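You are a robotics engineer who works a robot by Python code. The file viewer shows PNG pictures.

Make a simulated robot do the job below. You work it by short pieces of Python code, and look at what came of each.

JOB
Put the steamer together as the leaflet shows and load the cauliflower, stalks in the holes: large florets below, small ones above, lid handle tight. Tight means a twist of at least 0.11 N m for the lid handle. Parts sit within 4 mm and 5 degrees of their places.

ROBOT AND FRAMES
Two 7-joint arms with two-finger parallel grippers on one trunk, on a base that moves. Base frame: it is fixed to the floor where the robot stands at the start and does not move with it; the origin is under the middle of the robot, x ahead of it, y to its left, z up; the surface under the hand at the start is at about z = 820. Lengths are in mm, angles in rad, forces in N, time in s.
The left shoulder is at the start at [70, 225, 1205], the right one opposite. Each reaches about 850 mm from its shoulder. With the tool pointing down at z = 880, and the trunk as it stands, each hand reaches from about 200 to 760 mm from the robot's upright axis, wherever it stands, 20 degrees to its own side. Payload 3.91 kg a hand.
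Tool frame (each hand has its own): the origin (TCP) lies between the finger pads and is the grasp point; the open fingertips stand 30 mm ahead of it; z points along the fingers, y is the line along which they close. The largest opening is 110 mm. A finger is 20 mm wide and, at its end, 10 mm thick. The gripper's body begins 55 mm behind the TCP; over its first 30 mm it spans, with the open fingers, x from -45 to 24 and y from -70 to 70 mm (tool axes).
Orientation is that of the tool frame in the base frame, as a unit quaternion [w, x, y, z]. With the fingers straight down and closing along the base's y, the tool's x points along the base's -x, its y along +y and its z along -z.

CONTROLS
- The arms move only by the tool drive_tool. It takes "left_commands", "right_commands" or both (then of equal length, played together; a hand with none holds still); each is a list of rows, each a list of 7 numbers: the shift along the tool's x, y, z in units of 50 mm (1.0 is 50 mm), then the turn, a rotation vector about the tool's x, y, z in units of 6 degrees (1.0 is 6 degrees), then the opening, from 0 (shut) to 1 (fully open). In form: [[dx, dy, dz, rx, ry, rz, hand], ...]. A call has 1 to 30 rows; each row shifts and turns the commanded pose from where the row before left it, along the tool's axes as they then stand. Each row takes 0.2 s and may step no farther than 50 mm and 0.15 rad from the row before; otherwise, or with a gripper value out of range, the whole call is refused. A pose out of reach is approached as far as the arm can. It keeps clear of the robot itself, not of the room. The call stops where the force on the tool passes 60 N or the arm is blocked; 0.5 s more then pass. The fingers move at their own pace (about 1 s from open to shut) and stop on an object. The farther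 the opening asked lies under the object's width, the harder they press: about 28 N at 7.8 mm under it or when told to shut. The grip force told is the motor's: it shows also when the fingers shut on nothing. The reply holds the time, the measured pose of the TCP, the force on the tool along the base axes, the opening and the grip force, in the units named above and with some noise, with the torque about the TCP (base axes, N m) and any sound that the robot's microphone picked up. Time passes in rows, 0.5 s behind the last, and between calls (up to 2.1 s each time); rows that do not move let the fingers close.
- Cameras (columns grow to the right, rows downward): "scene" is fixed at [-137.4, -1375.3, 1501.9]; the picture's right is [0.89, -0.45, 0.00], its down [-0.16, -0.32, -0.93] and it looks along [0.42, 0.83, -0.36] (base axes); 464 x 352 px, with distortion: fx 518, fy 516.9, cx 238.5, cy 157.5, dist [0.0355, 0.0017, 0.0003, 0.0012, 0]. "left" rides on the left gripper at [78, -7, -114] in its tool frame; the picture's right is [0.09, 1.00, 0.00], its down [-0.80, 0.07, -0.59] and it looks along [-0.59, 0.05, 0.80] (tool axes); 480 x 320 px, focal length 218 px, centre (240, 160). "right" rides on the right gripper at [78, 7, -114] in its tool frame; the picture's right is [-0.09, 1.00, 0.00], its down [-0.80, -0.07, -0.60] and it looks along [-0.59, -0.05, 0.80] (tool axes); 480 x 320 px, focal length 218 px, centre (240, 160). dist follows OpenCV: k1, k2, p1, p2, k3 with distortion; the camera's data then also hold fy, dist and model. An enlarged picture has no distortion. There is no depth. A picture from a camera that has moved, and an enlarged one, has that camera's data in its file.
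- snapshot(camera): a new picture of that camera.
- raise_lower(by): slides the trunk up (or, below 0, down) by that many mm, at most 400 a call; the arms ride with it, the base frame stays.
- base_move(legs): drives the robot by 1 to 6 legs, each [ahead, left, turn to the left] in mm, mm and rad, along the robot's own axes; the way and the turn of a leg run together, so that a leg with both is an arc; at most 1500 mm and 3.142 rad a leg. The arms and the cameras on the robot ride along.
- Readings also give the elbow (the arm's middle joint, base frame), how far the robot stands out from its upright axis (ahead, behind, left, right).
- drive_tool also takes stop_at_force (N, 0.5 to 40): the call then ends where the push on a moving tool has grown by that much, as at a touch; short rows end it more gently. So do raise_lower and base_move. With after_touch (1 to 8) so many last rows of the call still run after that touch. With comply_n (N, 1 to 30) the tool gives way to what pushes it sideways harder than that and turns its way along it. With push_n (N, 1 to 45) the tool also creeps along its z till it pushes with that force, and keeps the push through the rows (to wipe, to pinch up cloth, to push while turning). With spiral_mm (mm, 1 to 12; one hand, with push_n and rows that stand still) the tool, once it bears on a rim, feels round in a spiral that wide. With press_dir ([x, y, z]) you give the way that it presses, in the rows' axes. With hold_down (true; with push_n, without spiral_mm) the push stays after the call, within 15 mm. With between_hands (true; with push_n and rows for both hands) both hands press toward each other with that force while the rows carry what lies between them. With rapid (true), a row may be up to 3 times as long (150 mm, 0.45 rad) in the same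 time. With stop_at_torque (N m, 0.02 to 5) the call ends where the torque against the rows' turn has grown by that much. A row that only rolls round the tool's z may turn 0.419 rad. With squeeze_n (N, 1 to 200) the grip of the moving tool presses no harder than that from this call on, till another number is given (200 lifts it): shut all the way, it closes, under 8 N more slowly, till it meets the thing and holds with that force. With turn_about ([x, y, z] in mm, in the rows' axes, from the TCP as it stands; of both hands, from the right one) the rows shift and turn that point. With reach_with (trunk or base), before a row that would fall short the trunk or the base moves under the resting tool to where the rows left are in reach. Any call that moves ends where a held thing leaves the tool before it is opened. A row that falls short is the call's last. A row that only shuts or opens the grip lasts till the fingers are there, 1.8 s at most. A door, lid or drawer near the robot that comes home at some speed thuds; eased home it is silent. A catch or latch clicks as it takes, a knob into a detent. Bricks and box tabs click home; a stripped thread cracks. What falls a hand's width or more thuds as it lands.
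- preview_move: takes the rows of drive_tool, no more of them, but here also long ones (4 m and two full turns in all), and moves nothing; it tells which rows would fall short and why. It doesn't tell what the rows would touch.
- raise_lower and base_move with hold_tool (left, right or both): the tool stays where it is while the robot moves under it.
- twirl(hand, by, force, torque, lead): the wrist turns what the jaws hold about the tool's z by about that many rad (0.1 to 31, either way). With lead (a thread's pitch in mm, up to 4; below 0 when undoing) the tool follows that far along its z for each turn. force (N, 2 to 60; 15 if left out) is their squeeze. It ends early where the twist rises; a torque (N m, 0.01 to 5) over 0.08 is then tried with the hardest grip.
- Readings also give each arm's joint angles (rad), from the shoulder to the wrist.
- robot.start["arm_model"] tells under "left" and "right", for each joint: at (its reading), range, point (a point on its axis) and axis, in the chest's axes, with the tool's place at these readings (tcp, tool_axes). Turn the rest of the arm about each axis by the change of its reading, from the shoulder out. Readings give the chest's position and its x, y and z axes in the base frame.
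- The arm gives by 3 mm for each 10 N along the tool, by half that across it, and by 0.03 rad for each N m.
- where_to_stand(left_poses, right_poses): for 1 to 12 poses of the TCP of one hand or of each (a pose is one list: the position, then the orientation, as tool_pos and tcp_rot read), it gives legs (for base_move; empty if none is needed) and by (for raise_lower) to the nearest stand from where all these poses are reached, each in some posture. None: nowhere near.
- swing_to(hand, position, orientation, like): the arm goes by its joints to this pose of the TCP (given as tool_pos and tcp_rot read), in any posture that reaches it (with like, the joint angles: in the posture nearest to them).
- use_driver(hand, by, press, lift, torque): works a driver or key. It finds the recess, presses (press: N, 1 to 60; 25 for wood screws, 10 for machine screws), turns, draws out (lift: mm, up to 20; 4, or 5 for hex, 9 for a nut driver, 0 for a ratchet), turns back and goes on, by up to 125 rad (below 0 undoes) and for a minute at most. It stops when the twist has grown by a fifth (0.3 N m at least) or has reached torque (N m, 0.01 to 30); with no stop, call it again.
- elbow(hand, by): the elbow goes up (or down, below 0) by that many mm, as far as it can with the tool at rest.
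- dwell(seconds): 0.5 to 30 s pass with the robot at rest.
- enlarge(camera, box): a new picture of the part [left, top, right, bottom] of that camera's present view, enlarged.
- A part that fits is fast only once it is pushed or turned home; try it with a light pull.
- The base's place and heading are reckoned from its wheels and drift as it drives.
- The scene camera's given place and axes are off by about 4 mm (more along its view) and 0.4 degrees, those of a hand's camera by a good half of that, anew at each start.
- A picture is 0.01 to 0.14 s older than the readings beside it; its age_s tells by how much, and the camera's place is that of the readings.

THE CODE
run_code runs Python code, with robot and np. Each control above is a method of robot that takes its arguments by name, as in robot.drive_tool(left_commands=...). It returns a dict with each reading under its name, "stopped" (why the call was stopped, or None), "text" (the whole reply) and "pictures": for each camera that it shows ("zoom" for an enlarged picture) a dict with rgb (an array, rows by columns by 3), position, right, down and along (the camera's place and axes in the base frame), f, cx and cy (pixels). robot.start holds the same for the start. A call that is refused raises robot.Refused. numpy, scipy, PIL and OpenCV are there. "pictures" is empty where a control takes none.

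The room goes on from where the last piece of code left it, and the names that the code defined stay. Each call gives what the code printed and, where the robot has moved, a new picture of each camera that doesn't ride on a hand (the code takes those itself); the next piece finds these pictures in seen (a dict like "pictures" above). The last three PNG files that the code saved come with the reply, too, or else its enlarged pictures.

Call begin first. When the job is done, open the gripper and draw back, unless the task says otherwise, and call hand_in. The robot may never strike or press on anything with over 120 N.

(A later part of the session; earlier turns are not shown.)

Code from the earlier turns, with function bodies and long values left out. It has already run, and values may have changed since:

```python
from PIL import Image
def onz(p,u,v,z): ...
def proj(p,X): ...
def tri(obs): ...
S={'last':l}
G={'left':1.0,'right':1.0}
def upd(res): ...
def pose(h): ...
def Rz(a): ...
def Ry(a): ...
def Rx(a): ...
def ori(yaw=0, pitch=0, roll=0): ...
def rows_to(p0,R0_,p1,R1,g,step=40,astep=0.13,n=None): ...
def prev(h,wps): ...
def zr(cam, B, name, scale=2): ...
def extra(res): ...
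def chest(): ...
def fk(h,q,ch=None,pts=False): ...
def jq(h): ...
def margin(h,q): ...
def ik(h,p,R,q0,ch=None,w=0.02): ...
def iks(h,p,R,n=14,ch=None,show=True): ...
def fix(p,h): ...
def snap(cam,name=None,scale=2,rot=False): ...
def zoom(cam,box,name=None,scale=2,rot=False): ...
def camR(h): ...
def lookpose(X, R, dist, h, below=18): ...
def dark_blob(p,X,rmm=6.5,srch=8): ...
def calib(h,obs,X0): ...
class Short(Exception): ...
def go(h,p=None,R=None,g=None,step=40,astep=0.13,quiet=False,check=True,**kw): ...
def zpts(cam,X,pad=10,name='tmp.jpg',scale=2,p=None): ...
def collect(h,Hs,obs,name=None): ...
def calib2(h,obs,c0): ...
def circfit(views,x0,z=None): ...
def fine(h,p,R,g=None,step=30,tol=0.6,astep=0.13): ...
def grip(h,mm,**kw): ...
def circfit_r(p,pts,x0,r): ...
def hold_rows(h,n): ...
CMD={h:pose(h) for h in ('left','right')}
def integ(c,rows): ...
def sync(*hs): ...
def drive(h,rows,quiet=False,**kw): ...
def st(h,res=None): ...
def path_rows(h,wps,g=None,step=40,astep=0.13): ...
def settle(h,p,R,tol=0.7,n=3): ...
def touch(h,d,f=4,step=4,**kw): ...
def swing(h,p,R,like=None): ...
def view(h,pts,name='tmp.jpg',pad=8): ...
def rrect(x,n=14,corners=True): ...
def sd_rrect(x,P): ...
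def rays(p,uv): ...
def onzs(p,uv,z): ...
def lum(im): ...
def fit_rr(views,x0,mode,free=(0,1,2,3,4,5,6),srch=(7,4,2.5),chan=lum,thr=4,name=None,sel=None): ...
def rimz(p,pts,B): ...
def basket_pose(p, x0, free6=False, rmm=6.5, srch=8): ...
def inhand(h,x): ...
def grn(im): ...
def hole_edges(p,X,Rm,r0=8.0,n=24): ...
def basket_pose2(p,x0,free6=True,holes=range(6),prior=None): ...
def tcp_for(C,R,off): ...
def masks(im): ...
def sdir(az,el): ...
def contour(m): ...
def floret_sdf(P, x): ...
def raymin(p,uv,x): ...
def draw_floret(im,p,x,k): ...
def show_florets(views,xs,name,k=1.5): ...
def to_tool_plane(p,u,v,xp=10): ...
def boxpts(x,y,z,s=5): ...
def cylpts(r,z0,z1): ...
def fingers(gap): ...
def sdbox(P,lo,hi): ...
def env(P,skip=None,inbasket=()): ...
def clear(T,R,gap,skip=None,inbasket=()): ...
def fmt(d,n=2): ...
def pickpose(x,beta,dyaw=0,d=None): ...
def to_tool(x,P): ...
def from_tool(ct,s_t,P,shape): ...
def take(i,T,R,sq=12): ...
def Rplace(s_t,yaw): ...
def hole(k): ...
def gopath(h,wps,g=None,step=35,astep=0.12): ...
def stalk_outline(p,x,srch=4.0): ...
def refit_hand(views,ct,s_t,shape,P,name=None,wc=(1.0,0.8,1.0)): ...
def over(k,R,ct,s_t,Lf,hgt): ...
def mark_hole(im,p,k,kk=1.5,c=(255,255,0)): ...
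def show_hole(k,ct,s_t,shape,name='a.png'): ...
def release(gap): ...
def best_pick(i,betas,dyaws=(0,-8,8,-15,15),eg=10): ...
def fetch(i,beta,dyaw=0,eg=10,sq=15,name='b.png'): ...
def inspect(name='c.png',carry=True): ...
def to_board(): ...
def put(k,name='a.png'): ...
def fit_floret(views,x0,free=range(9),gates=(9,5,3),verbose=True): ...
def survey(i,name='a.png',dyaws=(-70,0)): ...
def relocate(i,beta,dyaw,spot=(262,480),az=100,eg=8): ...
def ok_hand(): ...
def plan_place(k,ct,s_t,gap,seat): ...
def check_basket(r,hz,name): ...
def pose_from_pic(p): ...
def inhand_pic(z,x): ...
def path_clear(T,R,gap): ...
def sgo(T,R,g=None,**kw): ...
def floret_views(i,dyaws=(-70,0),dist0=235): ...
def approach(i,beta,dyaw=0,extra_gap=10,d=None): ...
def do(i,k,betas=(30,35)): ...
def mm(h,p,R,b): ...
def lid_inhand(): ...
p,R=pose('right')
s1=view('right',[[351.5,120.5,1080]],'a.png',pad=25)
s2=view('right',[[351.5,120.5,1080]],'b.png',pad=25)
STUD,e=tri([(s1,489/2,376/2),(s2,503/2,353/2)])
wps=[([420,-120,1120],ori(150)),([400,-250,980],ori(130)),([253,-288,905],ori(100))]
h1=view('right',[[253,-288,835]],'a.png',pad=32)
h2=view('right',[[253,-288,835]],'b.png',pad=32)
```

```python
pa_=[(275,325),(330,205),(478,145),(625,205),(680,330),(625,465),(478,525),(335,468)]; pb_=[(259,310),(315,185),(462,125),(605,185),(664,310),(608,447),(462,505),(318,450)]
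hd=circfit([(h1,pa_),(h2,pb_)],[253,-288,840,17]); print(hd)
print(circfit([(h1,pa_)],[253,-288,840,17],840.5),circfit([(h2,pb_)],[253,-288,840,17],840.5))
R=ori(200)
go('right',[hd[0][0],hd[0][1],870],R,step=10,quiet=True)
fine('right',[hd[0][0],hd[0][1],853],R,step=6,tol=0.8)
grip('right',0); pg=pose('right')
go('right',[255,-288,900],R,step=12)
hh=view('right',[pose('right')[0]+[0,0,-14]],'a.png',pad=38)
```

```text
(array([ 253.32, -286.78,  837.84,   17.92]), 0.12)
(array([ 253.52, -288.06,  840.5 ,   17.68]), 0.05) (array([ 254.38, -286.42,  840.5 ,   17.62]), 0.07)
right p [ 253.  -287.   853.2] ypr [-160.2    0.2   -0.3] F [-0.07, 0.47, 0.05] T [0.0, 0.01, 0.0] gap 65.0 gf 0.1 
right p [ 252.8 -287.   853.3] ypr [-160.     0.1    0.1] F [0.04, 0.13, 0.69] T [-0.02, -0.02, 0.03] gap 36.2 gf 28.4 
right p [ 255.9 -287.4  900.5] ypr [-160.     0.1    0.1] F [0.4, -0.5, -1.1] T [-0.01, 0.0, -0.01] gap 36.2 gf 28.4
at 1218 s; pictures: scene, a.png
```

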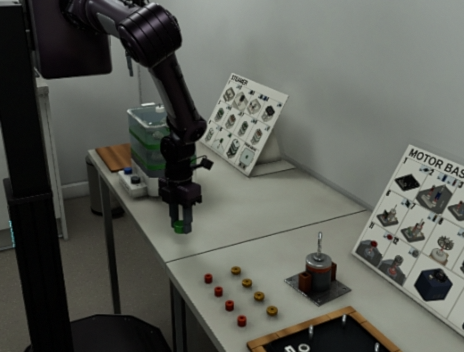

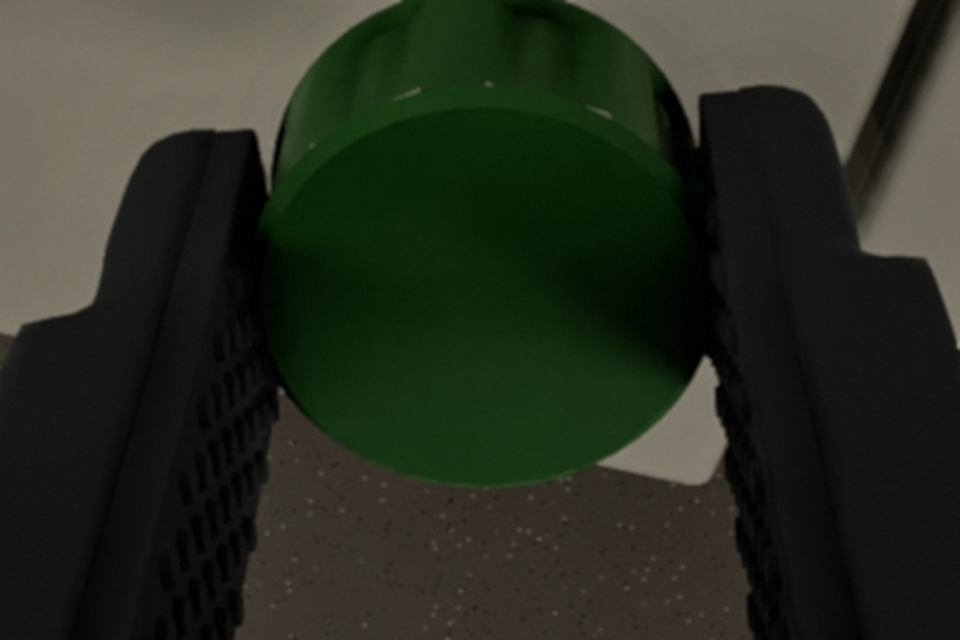

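```python
P=pose_from_pic(hh); hp=[(290,215),(340,158),(410,120),(480,108),(560,118),(630,158),(675,208),(690,380),(640,435),(560,475),(480,485),(400,470),(330,435),(285,385)]
k=circfit([(hh,hp)],[255,-287,886,17.7],P[0][2]-14.0); offH=P[1].T@(k[0][:3]-P[0]); print(k,offH)
k=circfit_r(hh,hp,[255,-287,886],17.75); print(k,P[1].T@(k[0]-P[0]))
wps=[([400,-250,990],ori(190)),([430,-120,1150],ori(190)),([380,60,1175],ori(200)),([351.8,120,1170],ori(200))]
prev('right',wps); gopath('right',wps,step=30)
fine('right',[351.8,120,1160],ori(200),step=10,tol=1.0)
hs_=view('right',[pose('right')[0]+[0,0,-14],[351.8,120,1087]],'a.png',pad=22)
```

```text
(array([ 255.92, -288.09,  885.2 ,   18.06]), 0.21) [-0.41 -0.15 14.  ]
(array([ 257.27, -287.76,  887.36]), 0.21) [ 0.97  0.01 11.84]
every row is in reach
right p [ 351.1  119.5 1161.4] ypr [-160.1   -0.1    0.1] F [0.21, -0.28, -0.01] T [0.0, -0.03, -0.03] gap 36.2 gf 27.6
at 1229 s; pictures: scene, a.png
```

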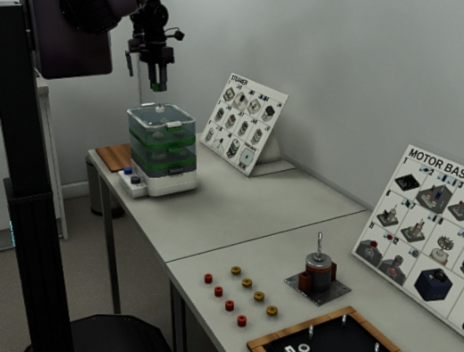

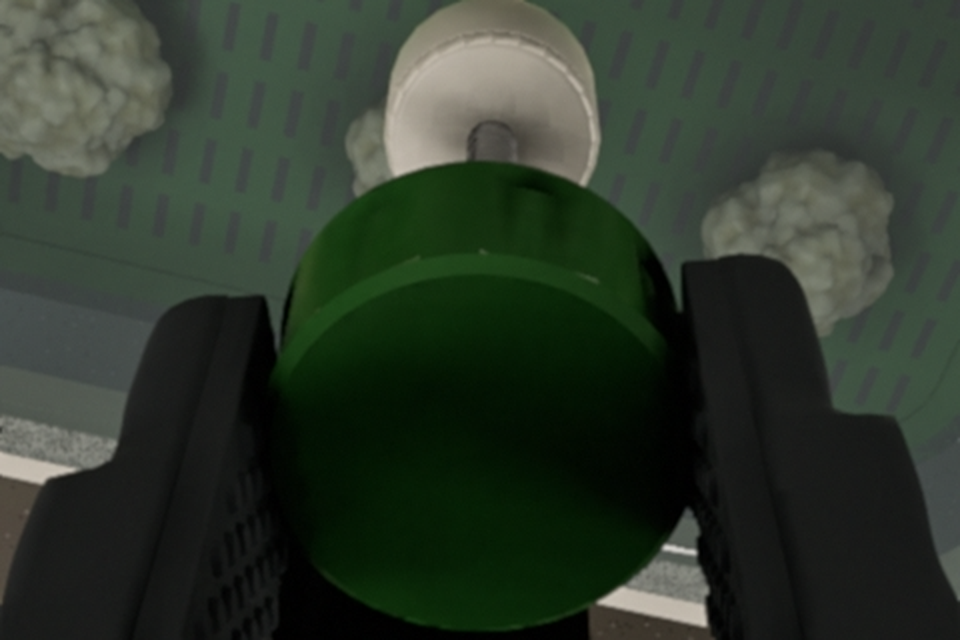

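```python
b1=circfit([(s1,[(318,285),(370,170),(490,123),(610,168),(665,285),(490,452)]),(s2,[(326,260),(380,140),(505,96),(630,140),(686,265),(505,431)])],[351,120,1077,11.7]); print(b1)
bp_=[(394,130),(425,72),(492,45),(560,70),(591,135),(583,175),(399,165)]
b2=circfit([(hs_,bp_)],[351,120,1077,11.7],1077.0); print(b2, circfit_r(hs_,bp_,[351,120,1077],b1[0][3]))
P=pose_from_pic(hs_); hc=P[0]+P[1]@np.array([0.3,-0.1,33]); d=b2[0][:2]-hc[:2]; print('cam-derived tcp',P[0],'need',d,'reading',pose('right')[0],'cmd',CMD['right'][0])
```

```text
(array([ 351.92,  119.9 , 1075.18,   11.88]), 0.99)
(array([ 352.17,  118.84, 1077.  ,   11.65]), 0.07) (array([ 350.69,  118.46, 1073.24]), 0.07)
cam-derived tcp [ 351.25  119.39 1160.6 ] need [ 0.61 -0.68] reading [ 351.1  119.5 1161.4] cmd [ 351.8  120.  1160. ]
at 1229 s; pictures: none, as the robot has not moved
```

```python
R=ori(200)
go('right',[351.7,118.9,1135],R,step=10,quiet=True)
fine('right',[351.7,118.9,1125],R,step=5,tol=0.7)
touch('right',[0,0,-14],3,1.0)
zs=zpts('scene',[[352,120,1085]],3,'a.png')
```

```text
right p [ 352.3  117.8 1125.5] ypr [-160.1    0.4   -0.2] F [0.09, 0.18, -0.02] T [0.02, 0.01, 0.01] gap 36.2 gf 28.1 
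  >> ["stopped in row 8 (right hand): the force on the tool changed by as much as was asked; the commanded pose now lies on the row's line, as far along as the tool got"]
right p [ 353.1  119.4 1119.7] ypr [-160.2    0.5   -0.3] F [0.4, -0.8, 0.0] T [0.04, -0.01, 0.0] gap 36.2 gf 28.0 STOP
at 1236 s; pictures: scene, a.png
```

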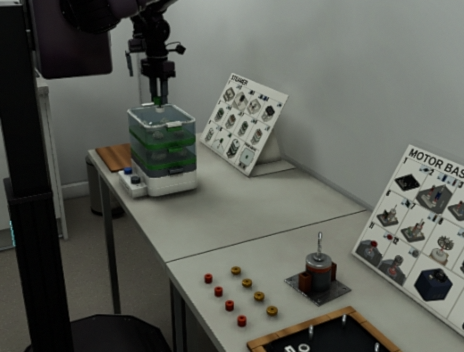

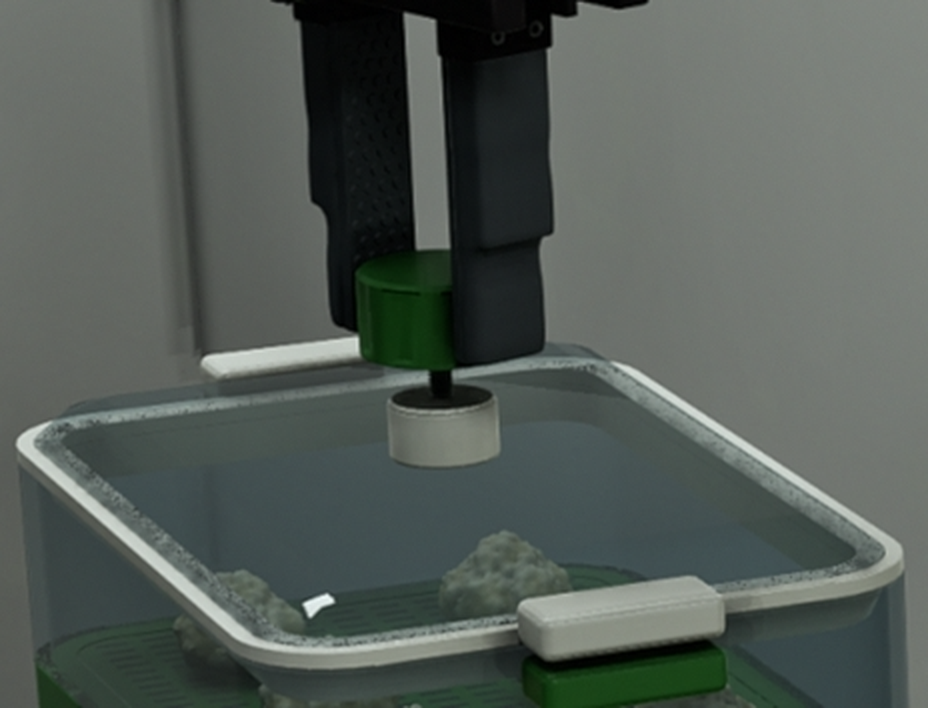

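```python
res=drive('right',hold_rows('right',10),push_n=8,spiral_mm=3)
zs=zpts('scene',[[352,120,1085]],3,'a.png')
```

```text
>> ['the right tool went since the first touch: [-0.7, 2.1, -0.1]']
right p [ 350.2  122.3 1112.5] ypr [-158.3    0.3   -0.2] F [0.78, 0.48, 7.38] T [0.01, 0.14, 0.02] gap 36.0 gf 28.1
at 1254 s; pictures: scene, a.png
```

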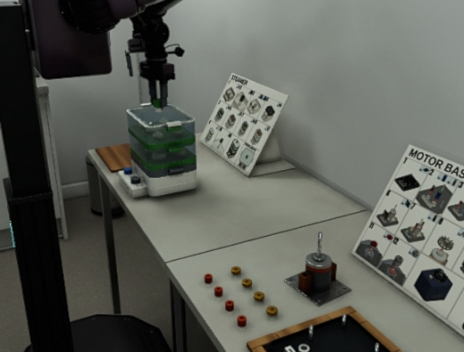

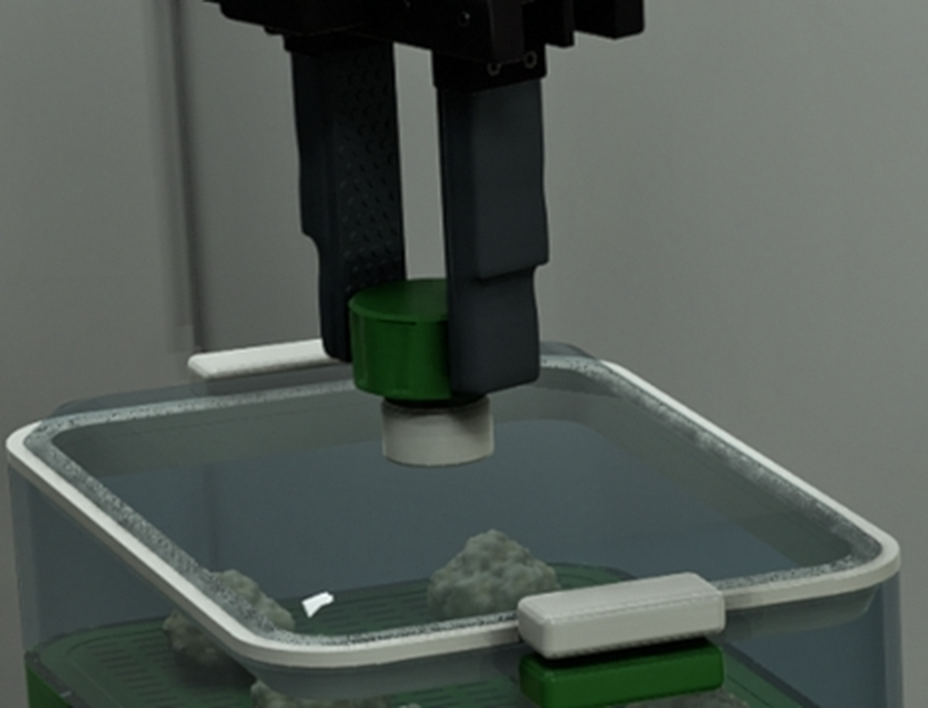

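```python
p,R=pose('right'); sync('right')
res=drive('right',rows_to(p,R,np.array([351.5,119.8,p[2]]),ori(201.7),G['right'],n=4),push_n=4)
zs=zpts('scene',[[270,12,850],[432,12,850],[270,232,1090]],6,'a.png')
print([x for x in res['text'].split('\n') if 'allow' in x],jq('right'))
rows=[[0,0,0,0,0,1.0,0]]*24
res=drive('right',rows,push_n=4,stop_at_torque=0.12)
zs=zpts('scene',[[352,120,1085]],3,'b.png')
```

```text
right p [ 352.2  120.1 1112.1] ypr [-159.5    0.2   -0.3] F [-2.9, 2.0, 3.8] T [0.1, 0.16, 0.02] gap 36.0 gf 27.6 
["right joints allow a turn about the tool's z of: [2.967, -3.142]"] [ 1.84 -0.   -1.87  1.98 -1.19  0.13  0.03]
right p [ 352.7  120.1 1111.7] ypr [56.7  0.2 -0.1] F [-2.2, 4.3, 2.2] T [-0.05, -0.02, 0.03] gap 36.0 gf 28.5
at 1260 s; pictures: scene, a.png, b.png
```

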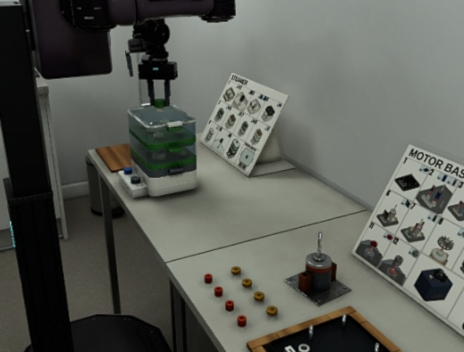

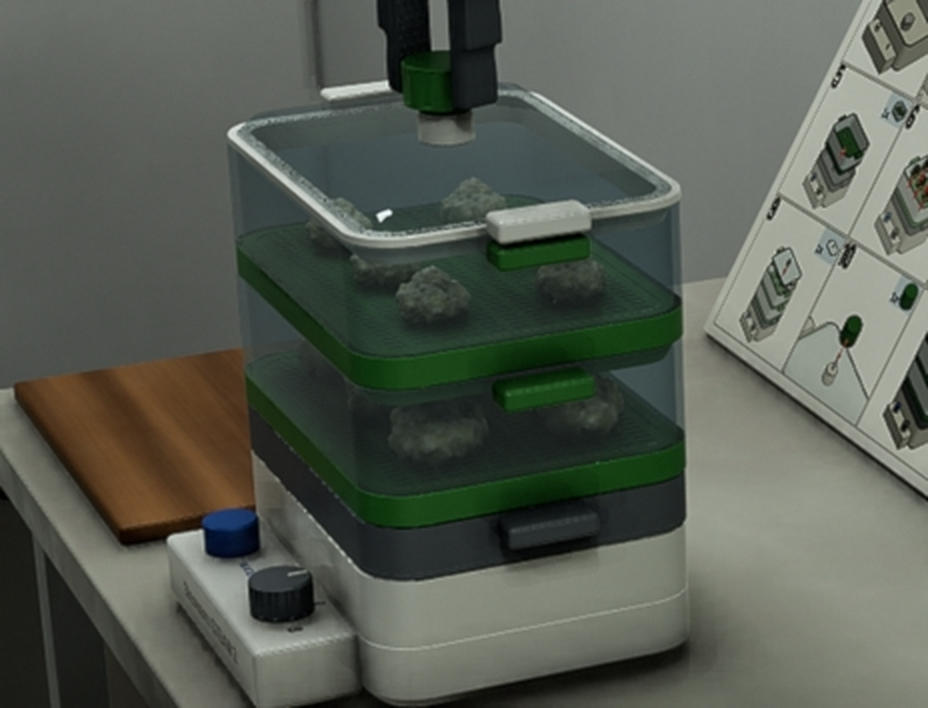

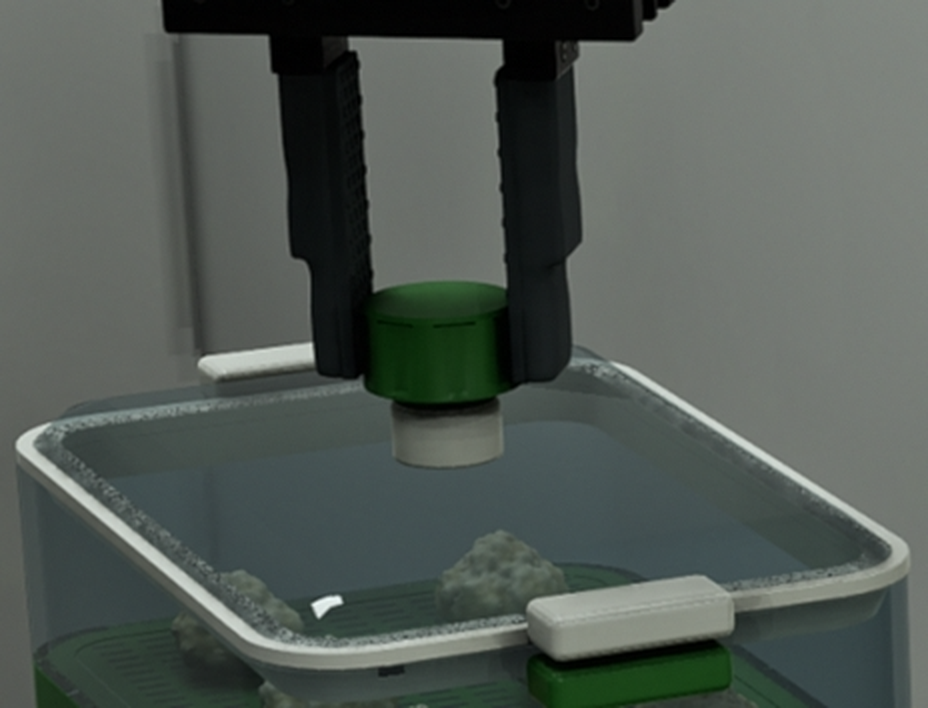

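```python
sync('right'); p,R=pose('right')
drive('right',rows_to(p,R,p+[-1.0,1.0,0.3],R,0,n=2)+hold_rows('right',3))
res=upd(robot.twirl(hand='right',by=12.0,force=15,torque=0.16,lead=1.0)); print(extra(res)); st('right'); sync('right'); G['right']=S['last']['right_finger_gap']/110
zs=zpts('scene',[[352,120,1085]],3,'b.png')
```

```text
right p [ 352.6  120.1 1111.7] ypr [56.5  0.2 -0.1] F [-0.59, 3.65, 2.87] T [0.1, -0.05, 0.03] gap 36.0 gf 27.5 
['fingers rolled: 12.008', 'strokes: 5']
right p [ 355.5  121.4 1110.1] ypr [88.2  0.1 -0.1] F [-0.61, -0.05, -0.2] T [-0.01, 0.0, -0.02] gap 55.3 gf 0.0
at 1309 s; pictures: scene, b.png
```

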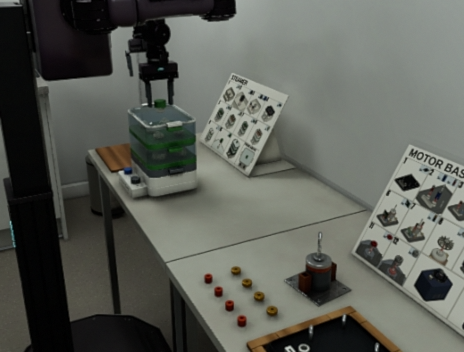

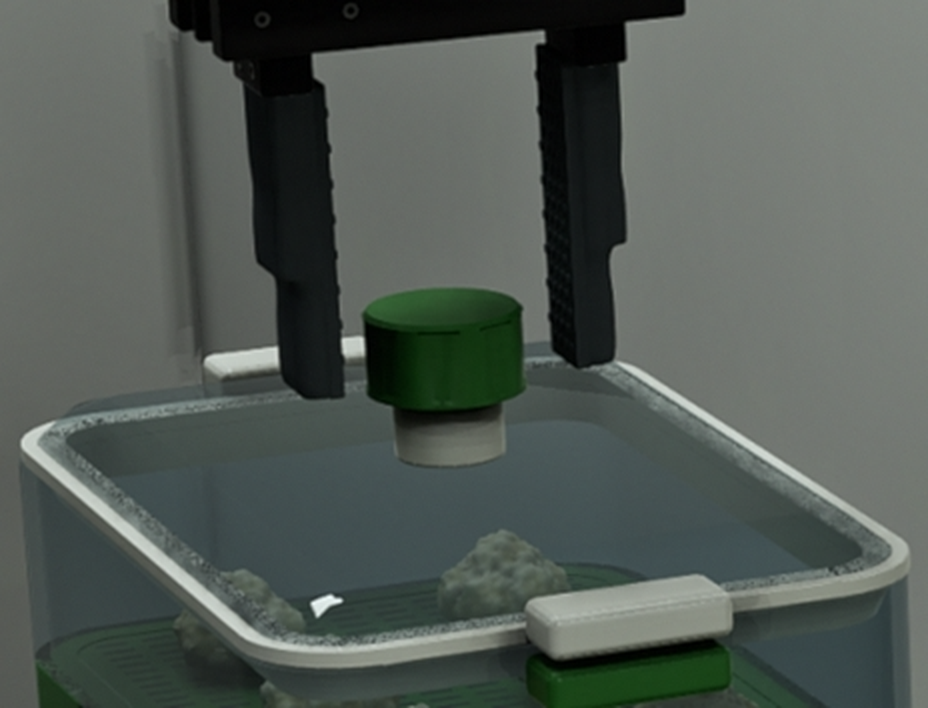

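```python
p,R=pose('right')
fine('right',[352.0,120.2,p[2]],ori(88.2),step=3,tol=0.8)
res=upd(robot.twirl(hand='right',by=8.0,force=15,torque=0.16,lead=1.0)); print(extra(res)); st('right'); sync('right'); G['right']=S['last']['right_finger_gap']/110
zs=zpts('scene',[[352,120,1085]],3,'b.png')
```

```text
right p [ 351.8  119.8 1110.6] ypr [88.2  0.1 -0.1] F [0.0, 0.07, -0.12] T [-0.01, -0.02, -0.02] gap 55.3 gf 0.1 
['fingers rolled: 7.994', 'strokes: 4']
right p [ 351.5  120.  1109.1] ypr [170.1   0.3  -0.6] F [-0.33, 0.18, -0.48] T [-0.03, 0.0, 0.01] gap 55.3 gf 0.1
at 1352 s; pictures: scene, b.png
```

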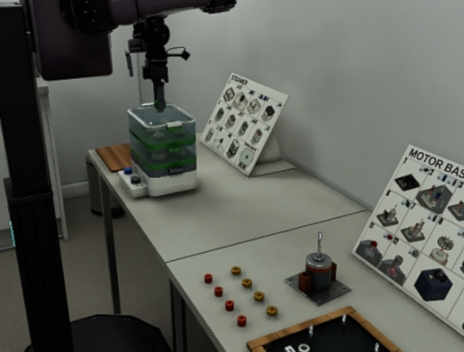

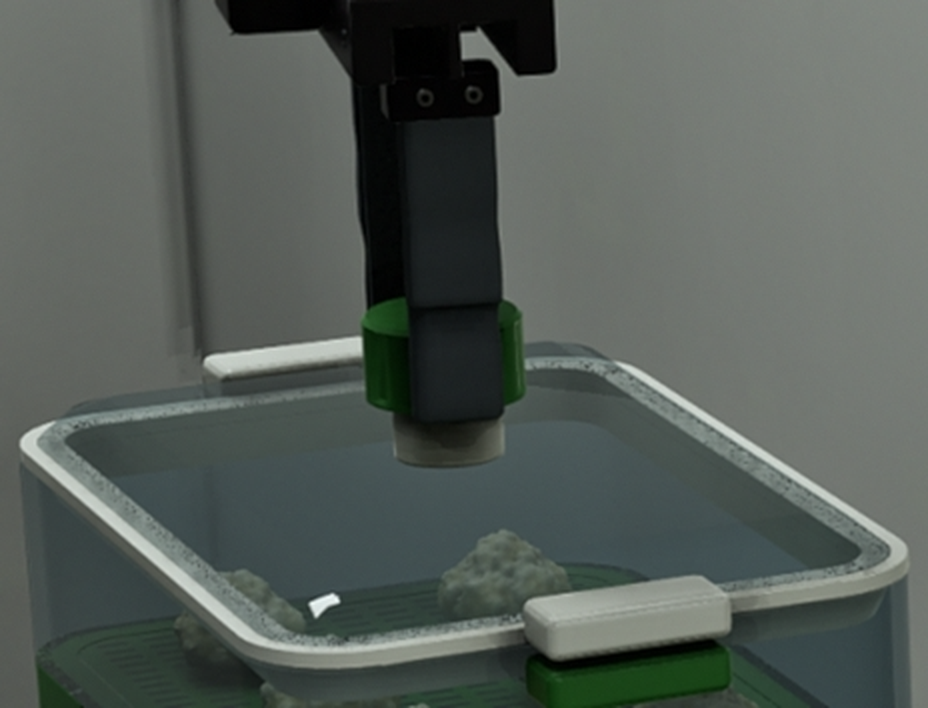

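```python
res=upd(robot.twirl(hand='right',by=8.0,force=15,torque=0.16,lead=1.0)); print(extra(res)); st('right'); sync('right'); G['right']=S['last']['right_finger_gap']/110
zs=zpts('scene',[[352,120,1085]],3,'b.png')
```

```text
['fingers rolled: 2.583', 'strokes: 4', 'stopped: the twist at the wrist rose to the torque asked for']
right p [ 353.4  121.1 1109.7] ypr [-103.8   -0.2   -0.8] F [-0.39, 0.16, -0.29] T [0.01, 0.01, 0.01] gap 55.3 gf 0.0 STOP
at 1376 s; pictures: scene, b.png
```

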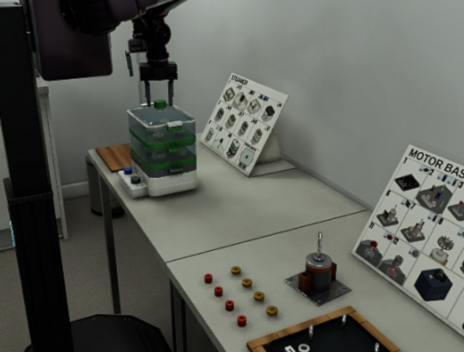

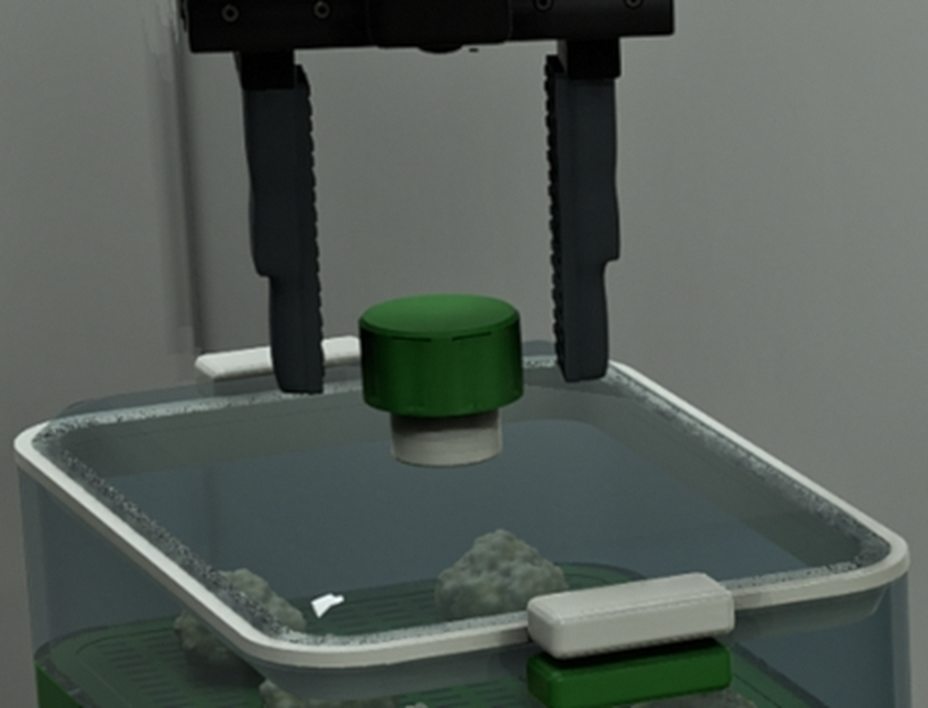

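```python
p,R=pose('right')
fine('right',[352.2,120.4,1109.5],ori(256),step=3,tol=0.8)
grip('right',0,squeeze_n=200)
def tq(n=4):
    T=[];F=[]
    for i in range(n):
        upd(robot.dwell(seconds=0.5)); T.append(S['last']['right_torque']); F.append(S['last']['right_wrist_force'])
    R=pose('right')[1]; return np.mean(T,0),np.mean(F,0),np.degrees(np.arctan2(R[1,1],R[0,1]))%360-90
print(tq())
log=[]
for i in range(14):
    drive('right',[[0,0,0,0,0,0.5/6,0]],quiet=True); T,F,y=tq(3); log.append((y,T[2])); print(i,round(y,2),T,F)
    if T[2]>0.135: break
```

```text
right p [ 351.8  121.  1109.4] ypr [-104.1   -0.2   -0. ] F [-0.04, -0.24, 0.07] T [-0.02, -0.01, -0.02] gap 55.3 gf 0.0 
right p [ 352.7  120.3 1109.9] ypr [-104.1   -0.2   -0. ] F [0.06, -0.61, 1.14] T [0.03, -0.04, 0.04] gap 35.8 gf 27.6 
(array([ 0.  , -0.03, -0.  ]), array([ 0.12, -1.3 ,  1.85]), np.float64(255.94122592589548))
0 255.62 [0.03 0.   0.07] [0.   1.07 1.87]
1 255.21 [ 0.02 -0.03  0.06] [-0.2   0.93  2.03]
2 254.89 [ 0.01 -0.02  0.13] [ 1.53 -0.33  1.83]
3 254.47 [ 0.03 -0.03  0.14] [-0.3  -1.13  2.8 ]
at 1388 s; pictures: scene
```

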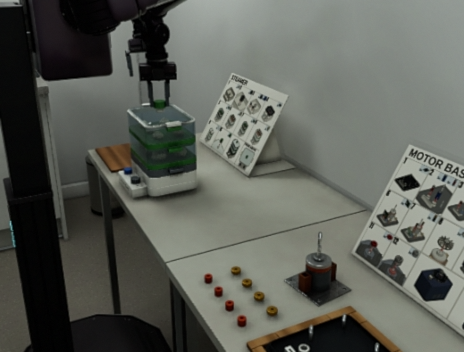

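```python
print(tq(8))
for i in range(3):
    T,F,y=tq(4)
    if T[2]>0.165: break
    drive('right',[[0,0,0,0,0,0.4/6,0]],quiet=True)
print(tq(8), extra(S['last']))
grip('right',60); sync('right')
p,R=pose('right'); go('right',[p[0],p[1],1165],R,step=12,quiet=True)
zs=zpts('scene',[[352,120,1085]],3,'b.png')
zs=zpts('scene',[[270,12,850],[432,12,850],[270,232,1090]],6,'a.png')
```

```text
(array([-0.01, -0.02,  0.16]), array([-0.06, -1.62,  1.57]), np.float64(254.47309705871305))
(array([ 0.01, -0.01,  0.16]), array([1.96, 0.1 , 1.26]), np.float64(253.4189687978087)) []
right p [ 351.   121.7 1110. ] ypr [-107.2   -0.1    0.1] F [0.37, -0.13, 0.06] T [-0.01, -0.02, 0.03] gap 59.9 gf 0.0
at 1407 s; pictures: scene, b.png, a.png
```

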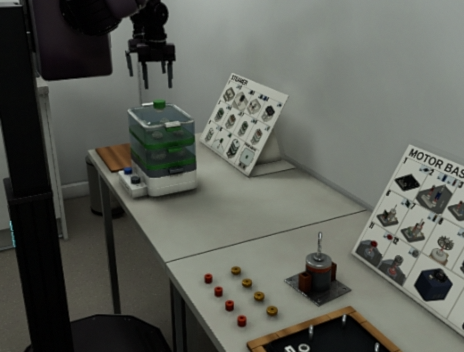

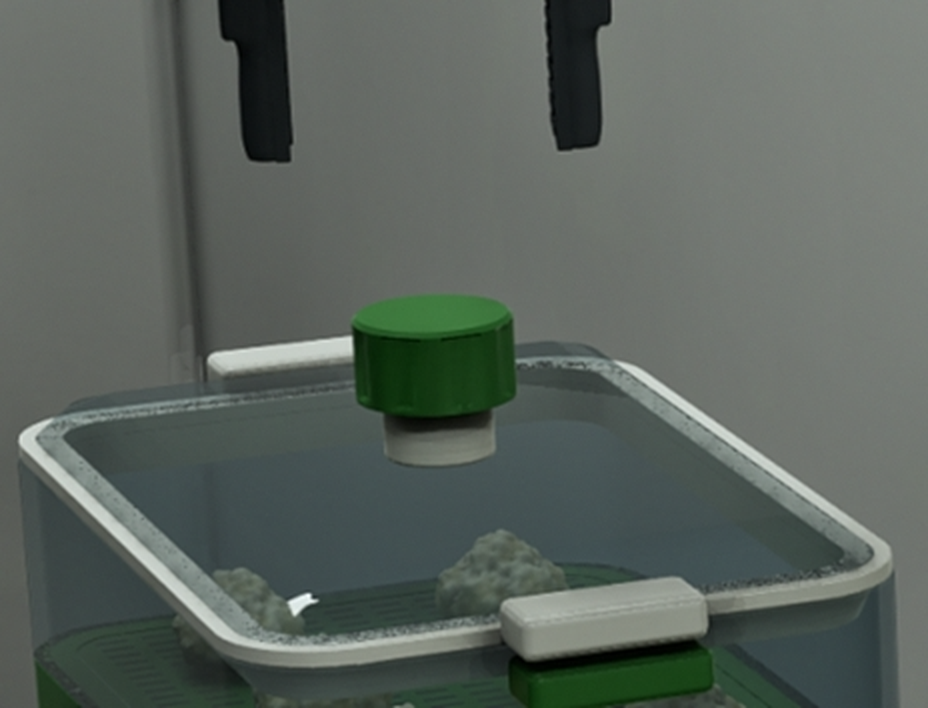

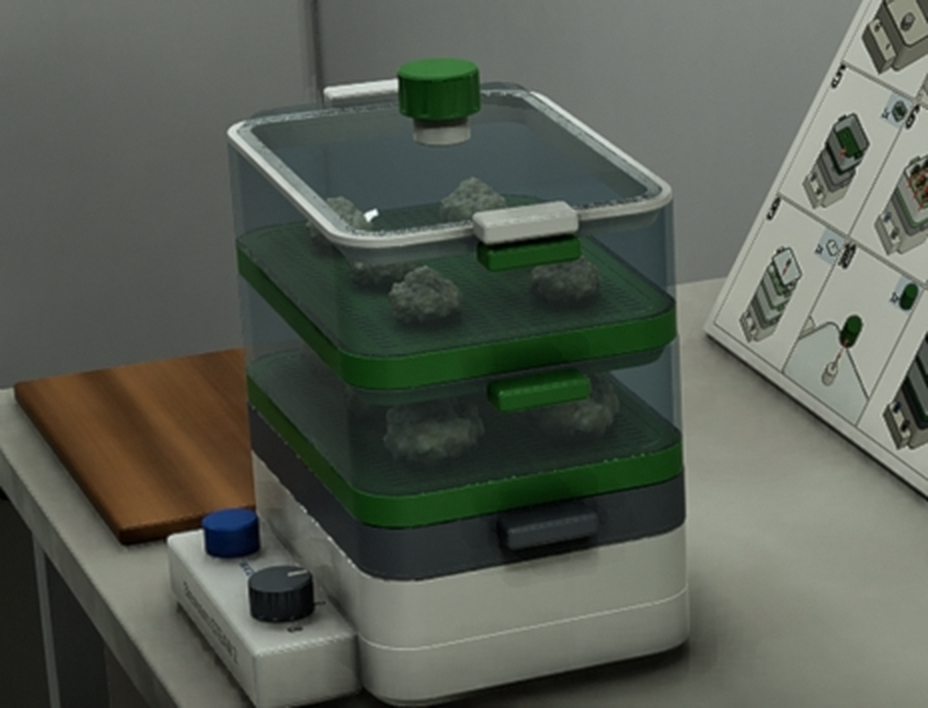

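```python
TLd=[[270,-10,1050],[270,250,1050],[435,-10,1050],[435,250,1050]]
go('right',[352,100,1230],ori(190,-5),g=1.0,quiet=True)
upd(robot.raise_lower(by=30)); upd(robot.dwell(seconds=0.5)); sync()
go('right',[345,121,1250],ori(180,-8),quiet=True); m1=view('right',TLd)
go('right',[352,110,1255],ori(95,-8),quiet=True); m2=view('right',TLd)
for m in (m1,m2): fit_rr([m],[351,121,1054,-1.3,77.2,106.5,22],'ridge',free=(0,1,2,3))
xl=fit_rr([m1,m2],[351,121,1054,-1.3,77.2,106.5,22],'ridge',name='a.png')
go('right',[330,120,1200],ori(20,0),quiet=True)
m3=view('right',[[247,82,874],[247,166,872],[352,120,1095]],'b.png',pad=20)
```

```text
rr [ 352.06  121.53 1053.53   -1.6    77.2   106.5    22.  ] n [60] med 0.23
rr [ 351.61  120.18 1054.97   -1.49   77.2   106.5    22.  ] n [64] med 0.25
rr [ 351.55  121.48 1049.87   -1.53   78.09  108.19   22.87] n [60, 64] med 0.25
  >> ['right hand out of reach, approached as far as the arm can: row 10 (row 10: joint 5, 7 at its end (1 is at the shoulder); short by 4.0 mm and 0.087 rad)']
right p [ 333.3  120.1 1208.7] ypr [31.6 -1.4 -0.6] F [0.4, 0.5, -0.6] T [0.0, -0.01, 0.03] gap 110.0 gf 0.0 
[ 1.82  0.02 -1.59  2.02 -1.46  0.23  3.02]
Traceback (most recent call last):
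  File "code139", line 9, in <module>
    go('right',[330,120,1200],ori(20,0),quiet=True)
    ~~^^^^^^^^^^^^^^^^^^^^^^^^^^^^^^^^^^^^^^^^^^^^^
  File "code19", line 6, in go
    st(h); print(jq(h)); raise Short()
                         ^^^^^^^^^^^^^
Short
at 1418 s; pictures: scene, a.png
```

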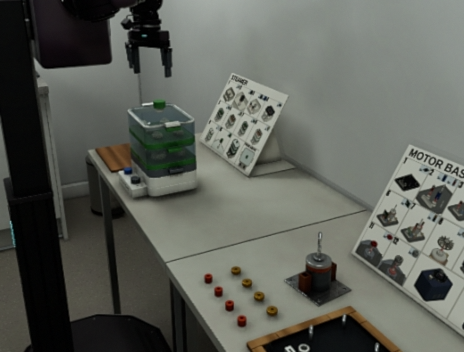

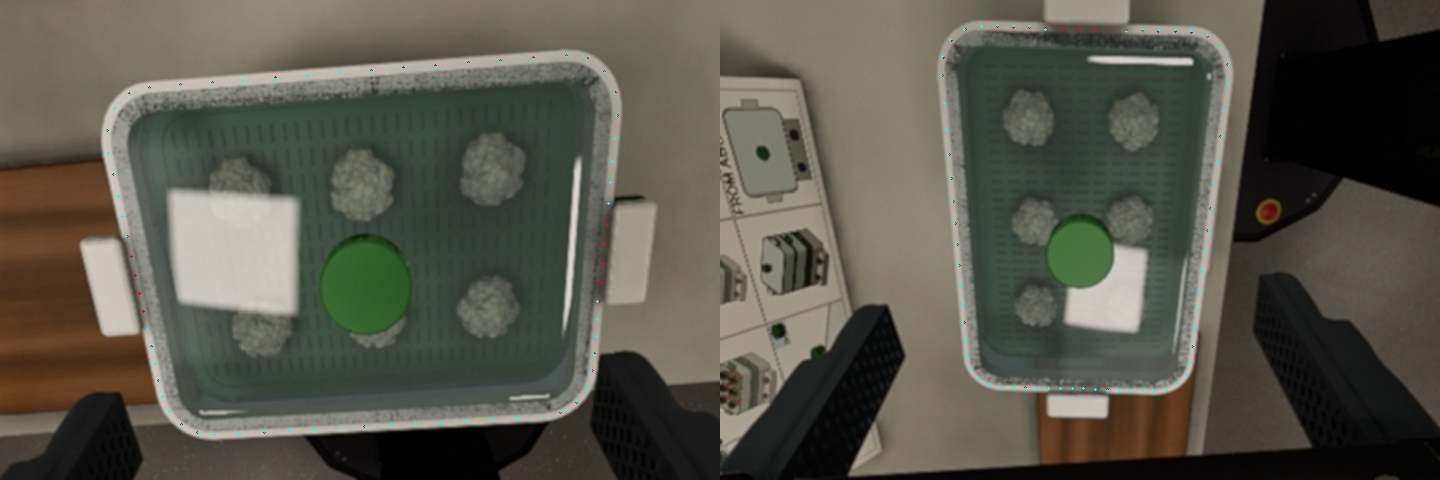

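```python
gopath('right',[([380,60,1230],ori(90)),([450,-200,1150],ori(100,20))])
R=ori(90,60); T=lookpose([352,100,975],R,470,'right',below=14); print(T)
prev('right',[(T,R)]); go('right',T,R,quiet=True,check=False)
v=view('right',[[225,10,830],[435,10,830],[272,10,1110],[435,10,1110]],'tmp.jpg',pad=4)
im=np.rot90(v['rgb'],2); im=(255*(im/255.)**0.7).astype(np.uint8); Image.fromarray(im).resize((1200,800),Image.LANCZOS).save('a.png')
sync('left'); R=ori(270,62); T=lookpose([352,140,975],R,470,'left',below=14); print(T)
prev('left',[(T,R)]); go('left',T,R,quiet=True,check=False)
v=view('left',[[225,232,830],[435,232,830],[272,232,1110],[435,232,1110]],'tmp.jpg',pad=4)
im=np.rot90(v['rgb'],2); im=(255*(im/255.)**0.7).astype(np.uint8); Image.fromarray(im).resize((1200,800),Image.LANCZOS).save('b.png')
zs=zpts('scene',[[247,82,870],[247,166,870]],4,'c.png')
```

```text
[ 359.   -228.14 1047.71]
every row is in reach
[ 359.    470.48 1036.21]
every row is in reach
at 1427 s; pictures: scene, a.png, b.png, c.png
```

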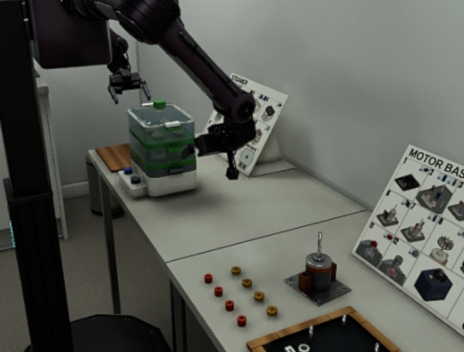

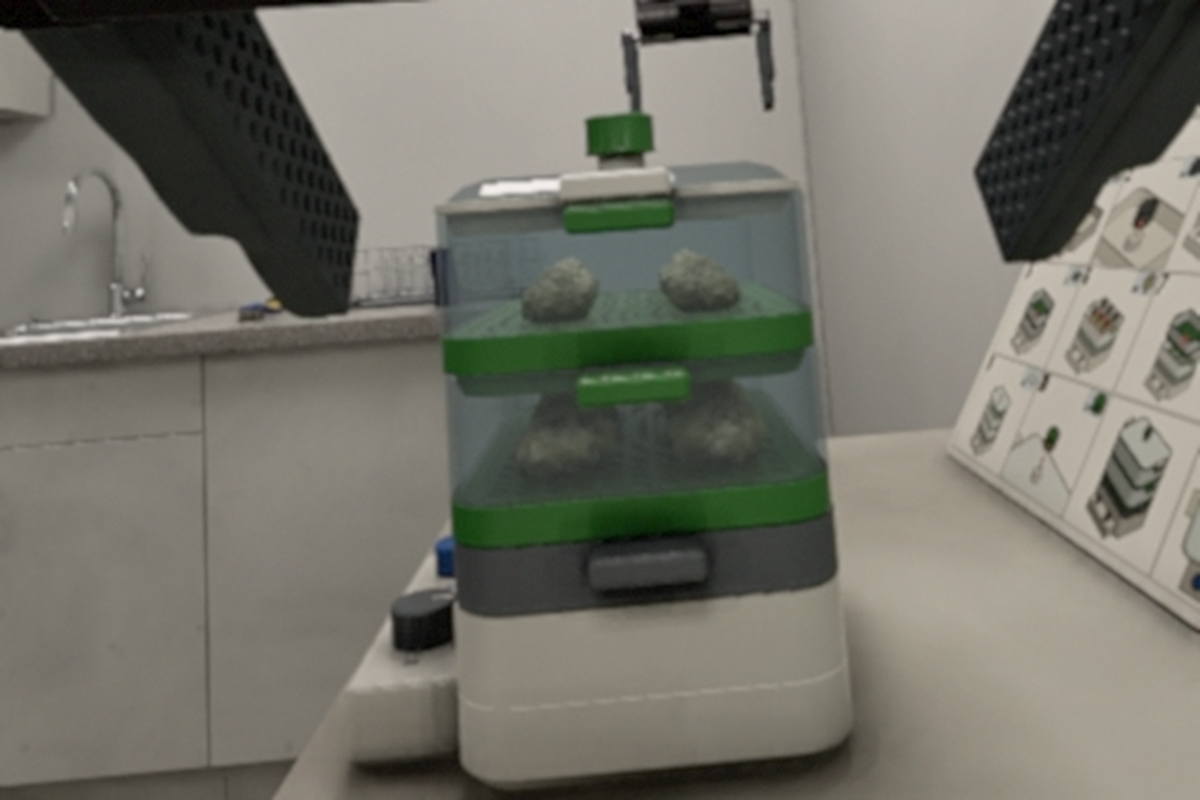

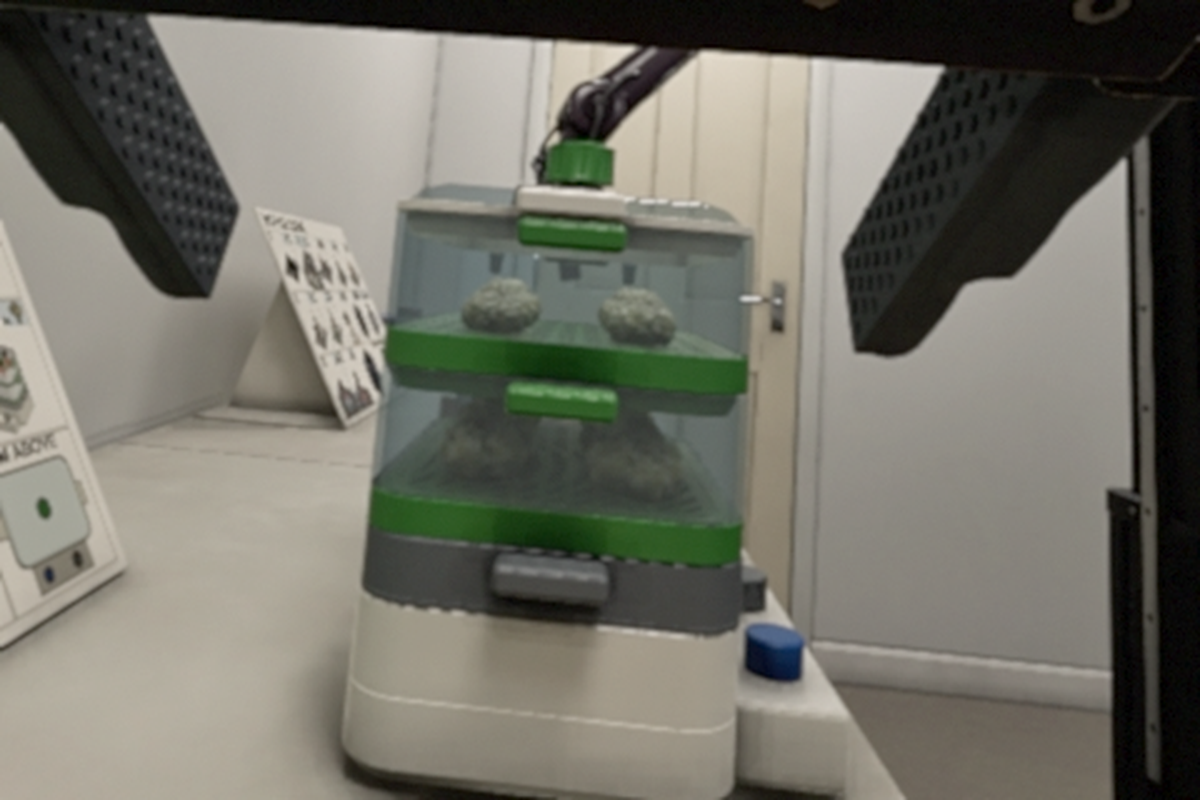

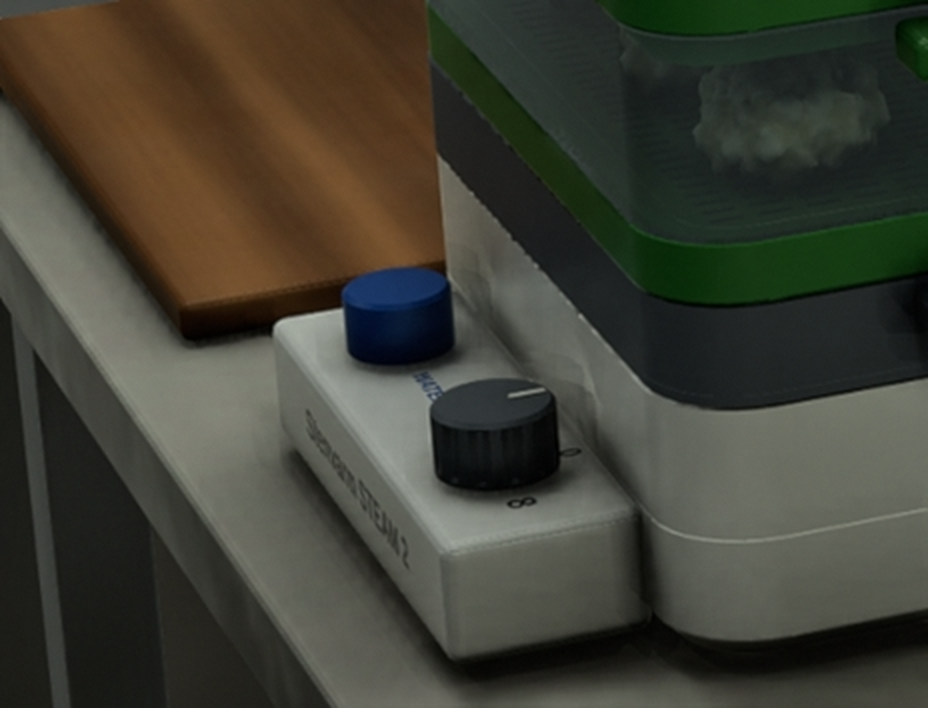

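```python
go('right',[420,-260,1160],ori(90,20),quiet=True,check=False)
go('left',[420,480,1160],ori(270,25),quiet=True,check=False)
upd(robot.dwell(seconds=2)); st('left'); st('right')
zs=zoom('scene',[80,80,300,247],'a.png')
```

```text
left p [ 417.   481.  1157.4] ypr [-90.3  25.1  -0. ] F [0.02, -0.11, -0.19] T [0.0, 0.01, 0.03] gap 110.1 gf 0.2 
right p [ 422.5 -263.4 1158.9] ypr [90.1 20.  -0.2] F [0.05, -0.02, -0.11] T [-0.01, 0.01, 0.0] gap 110.0 gf 0.1
at 1432 s; pictures: scene, a.png
```

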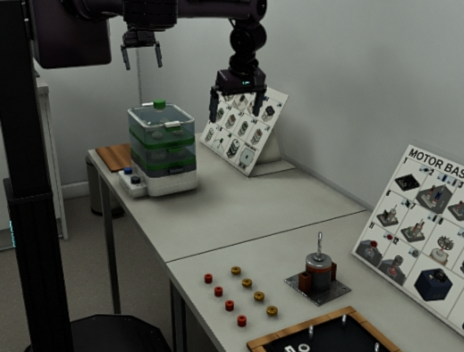

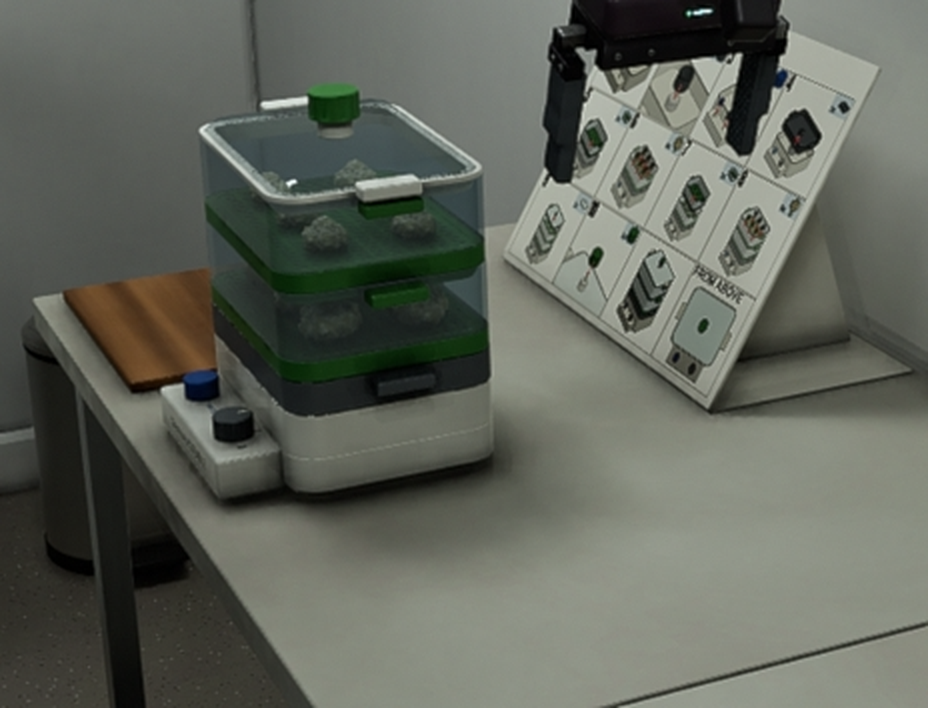

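Request:
hand_in()

```text
Handed in.
```

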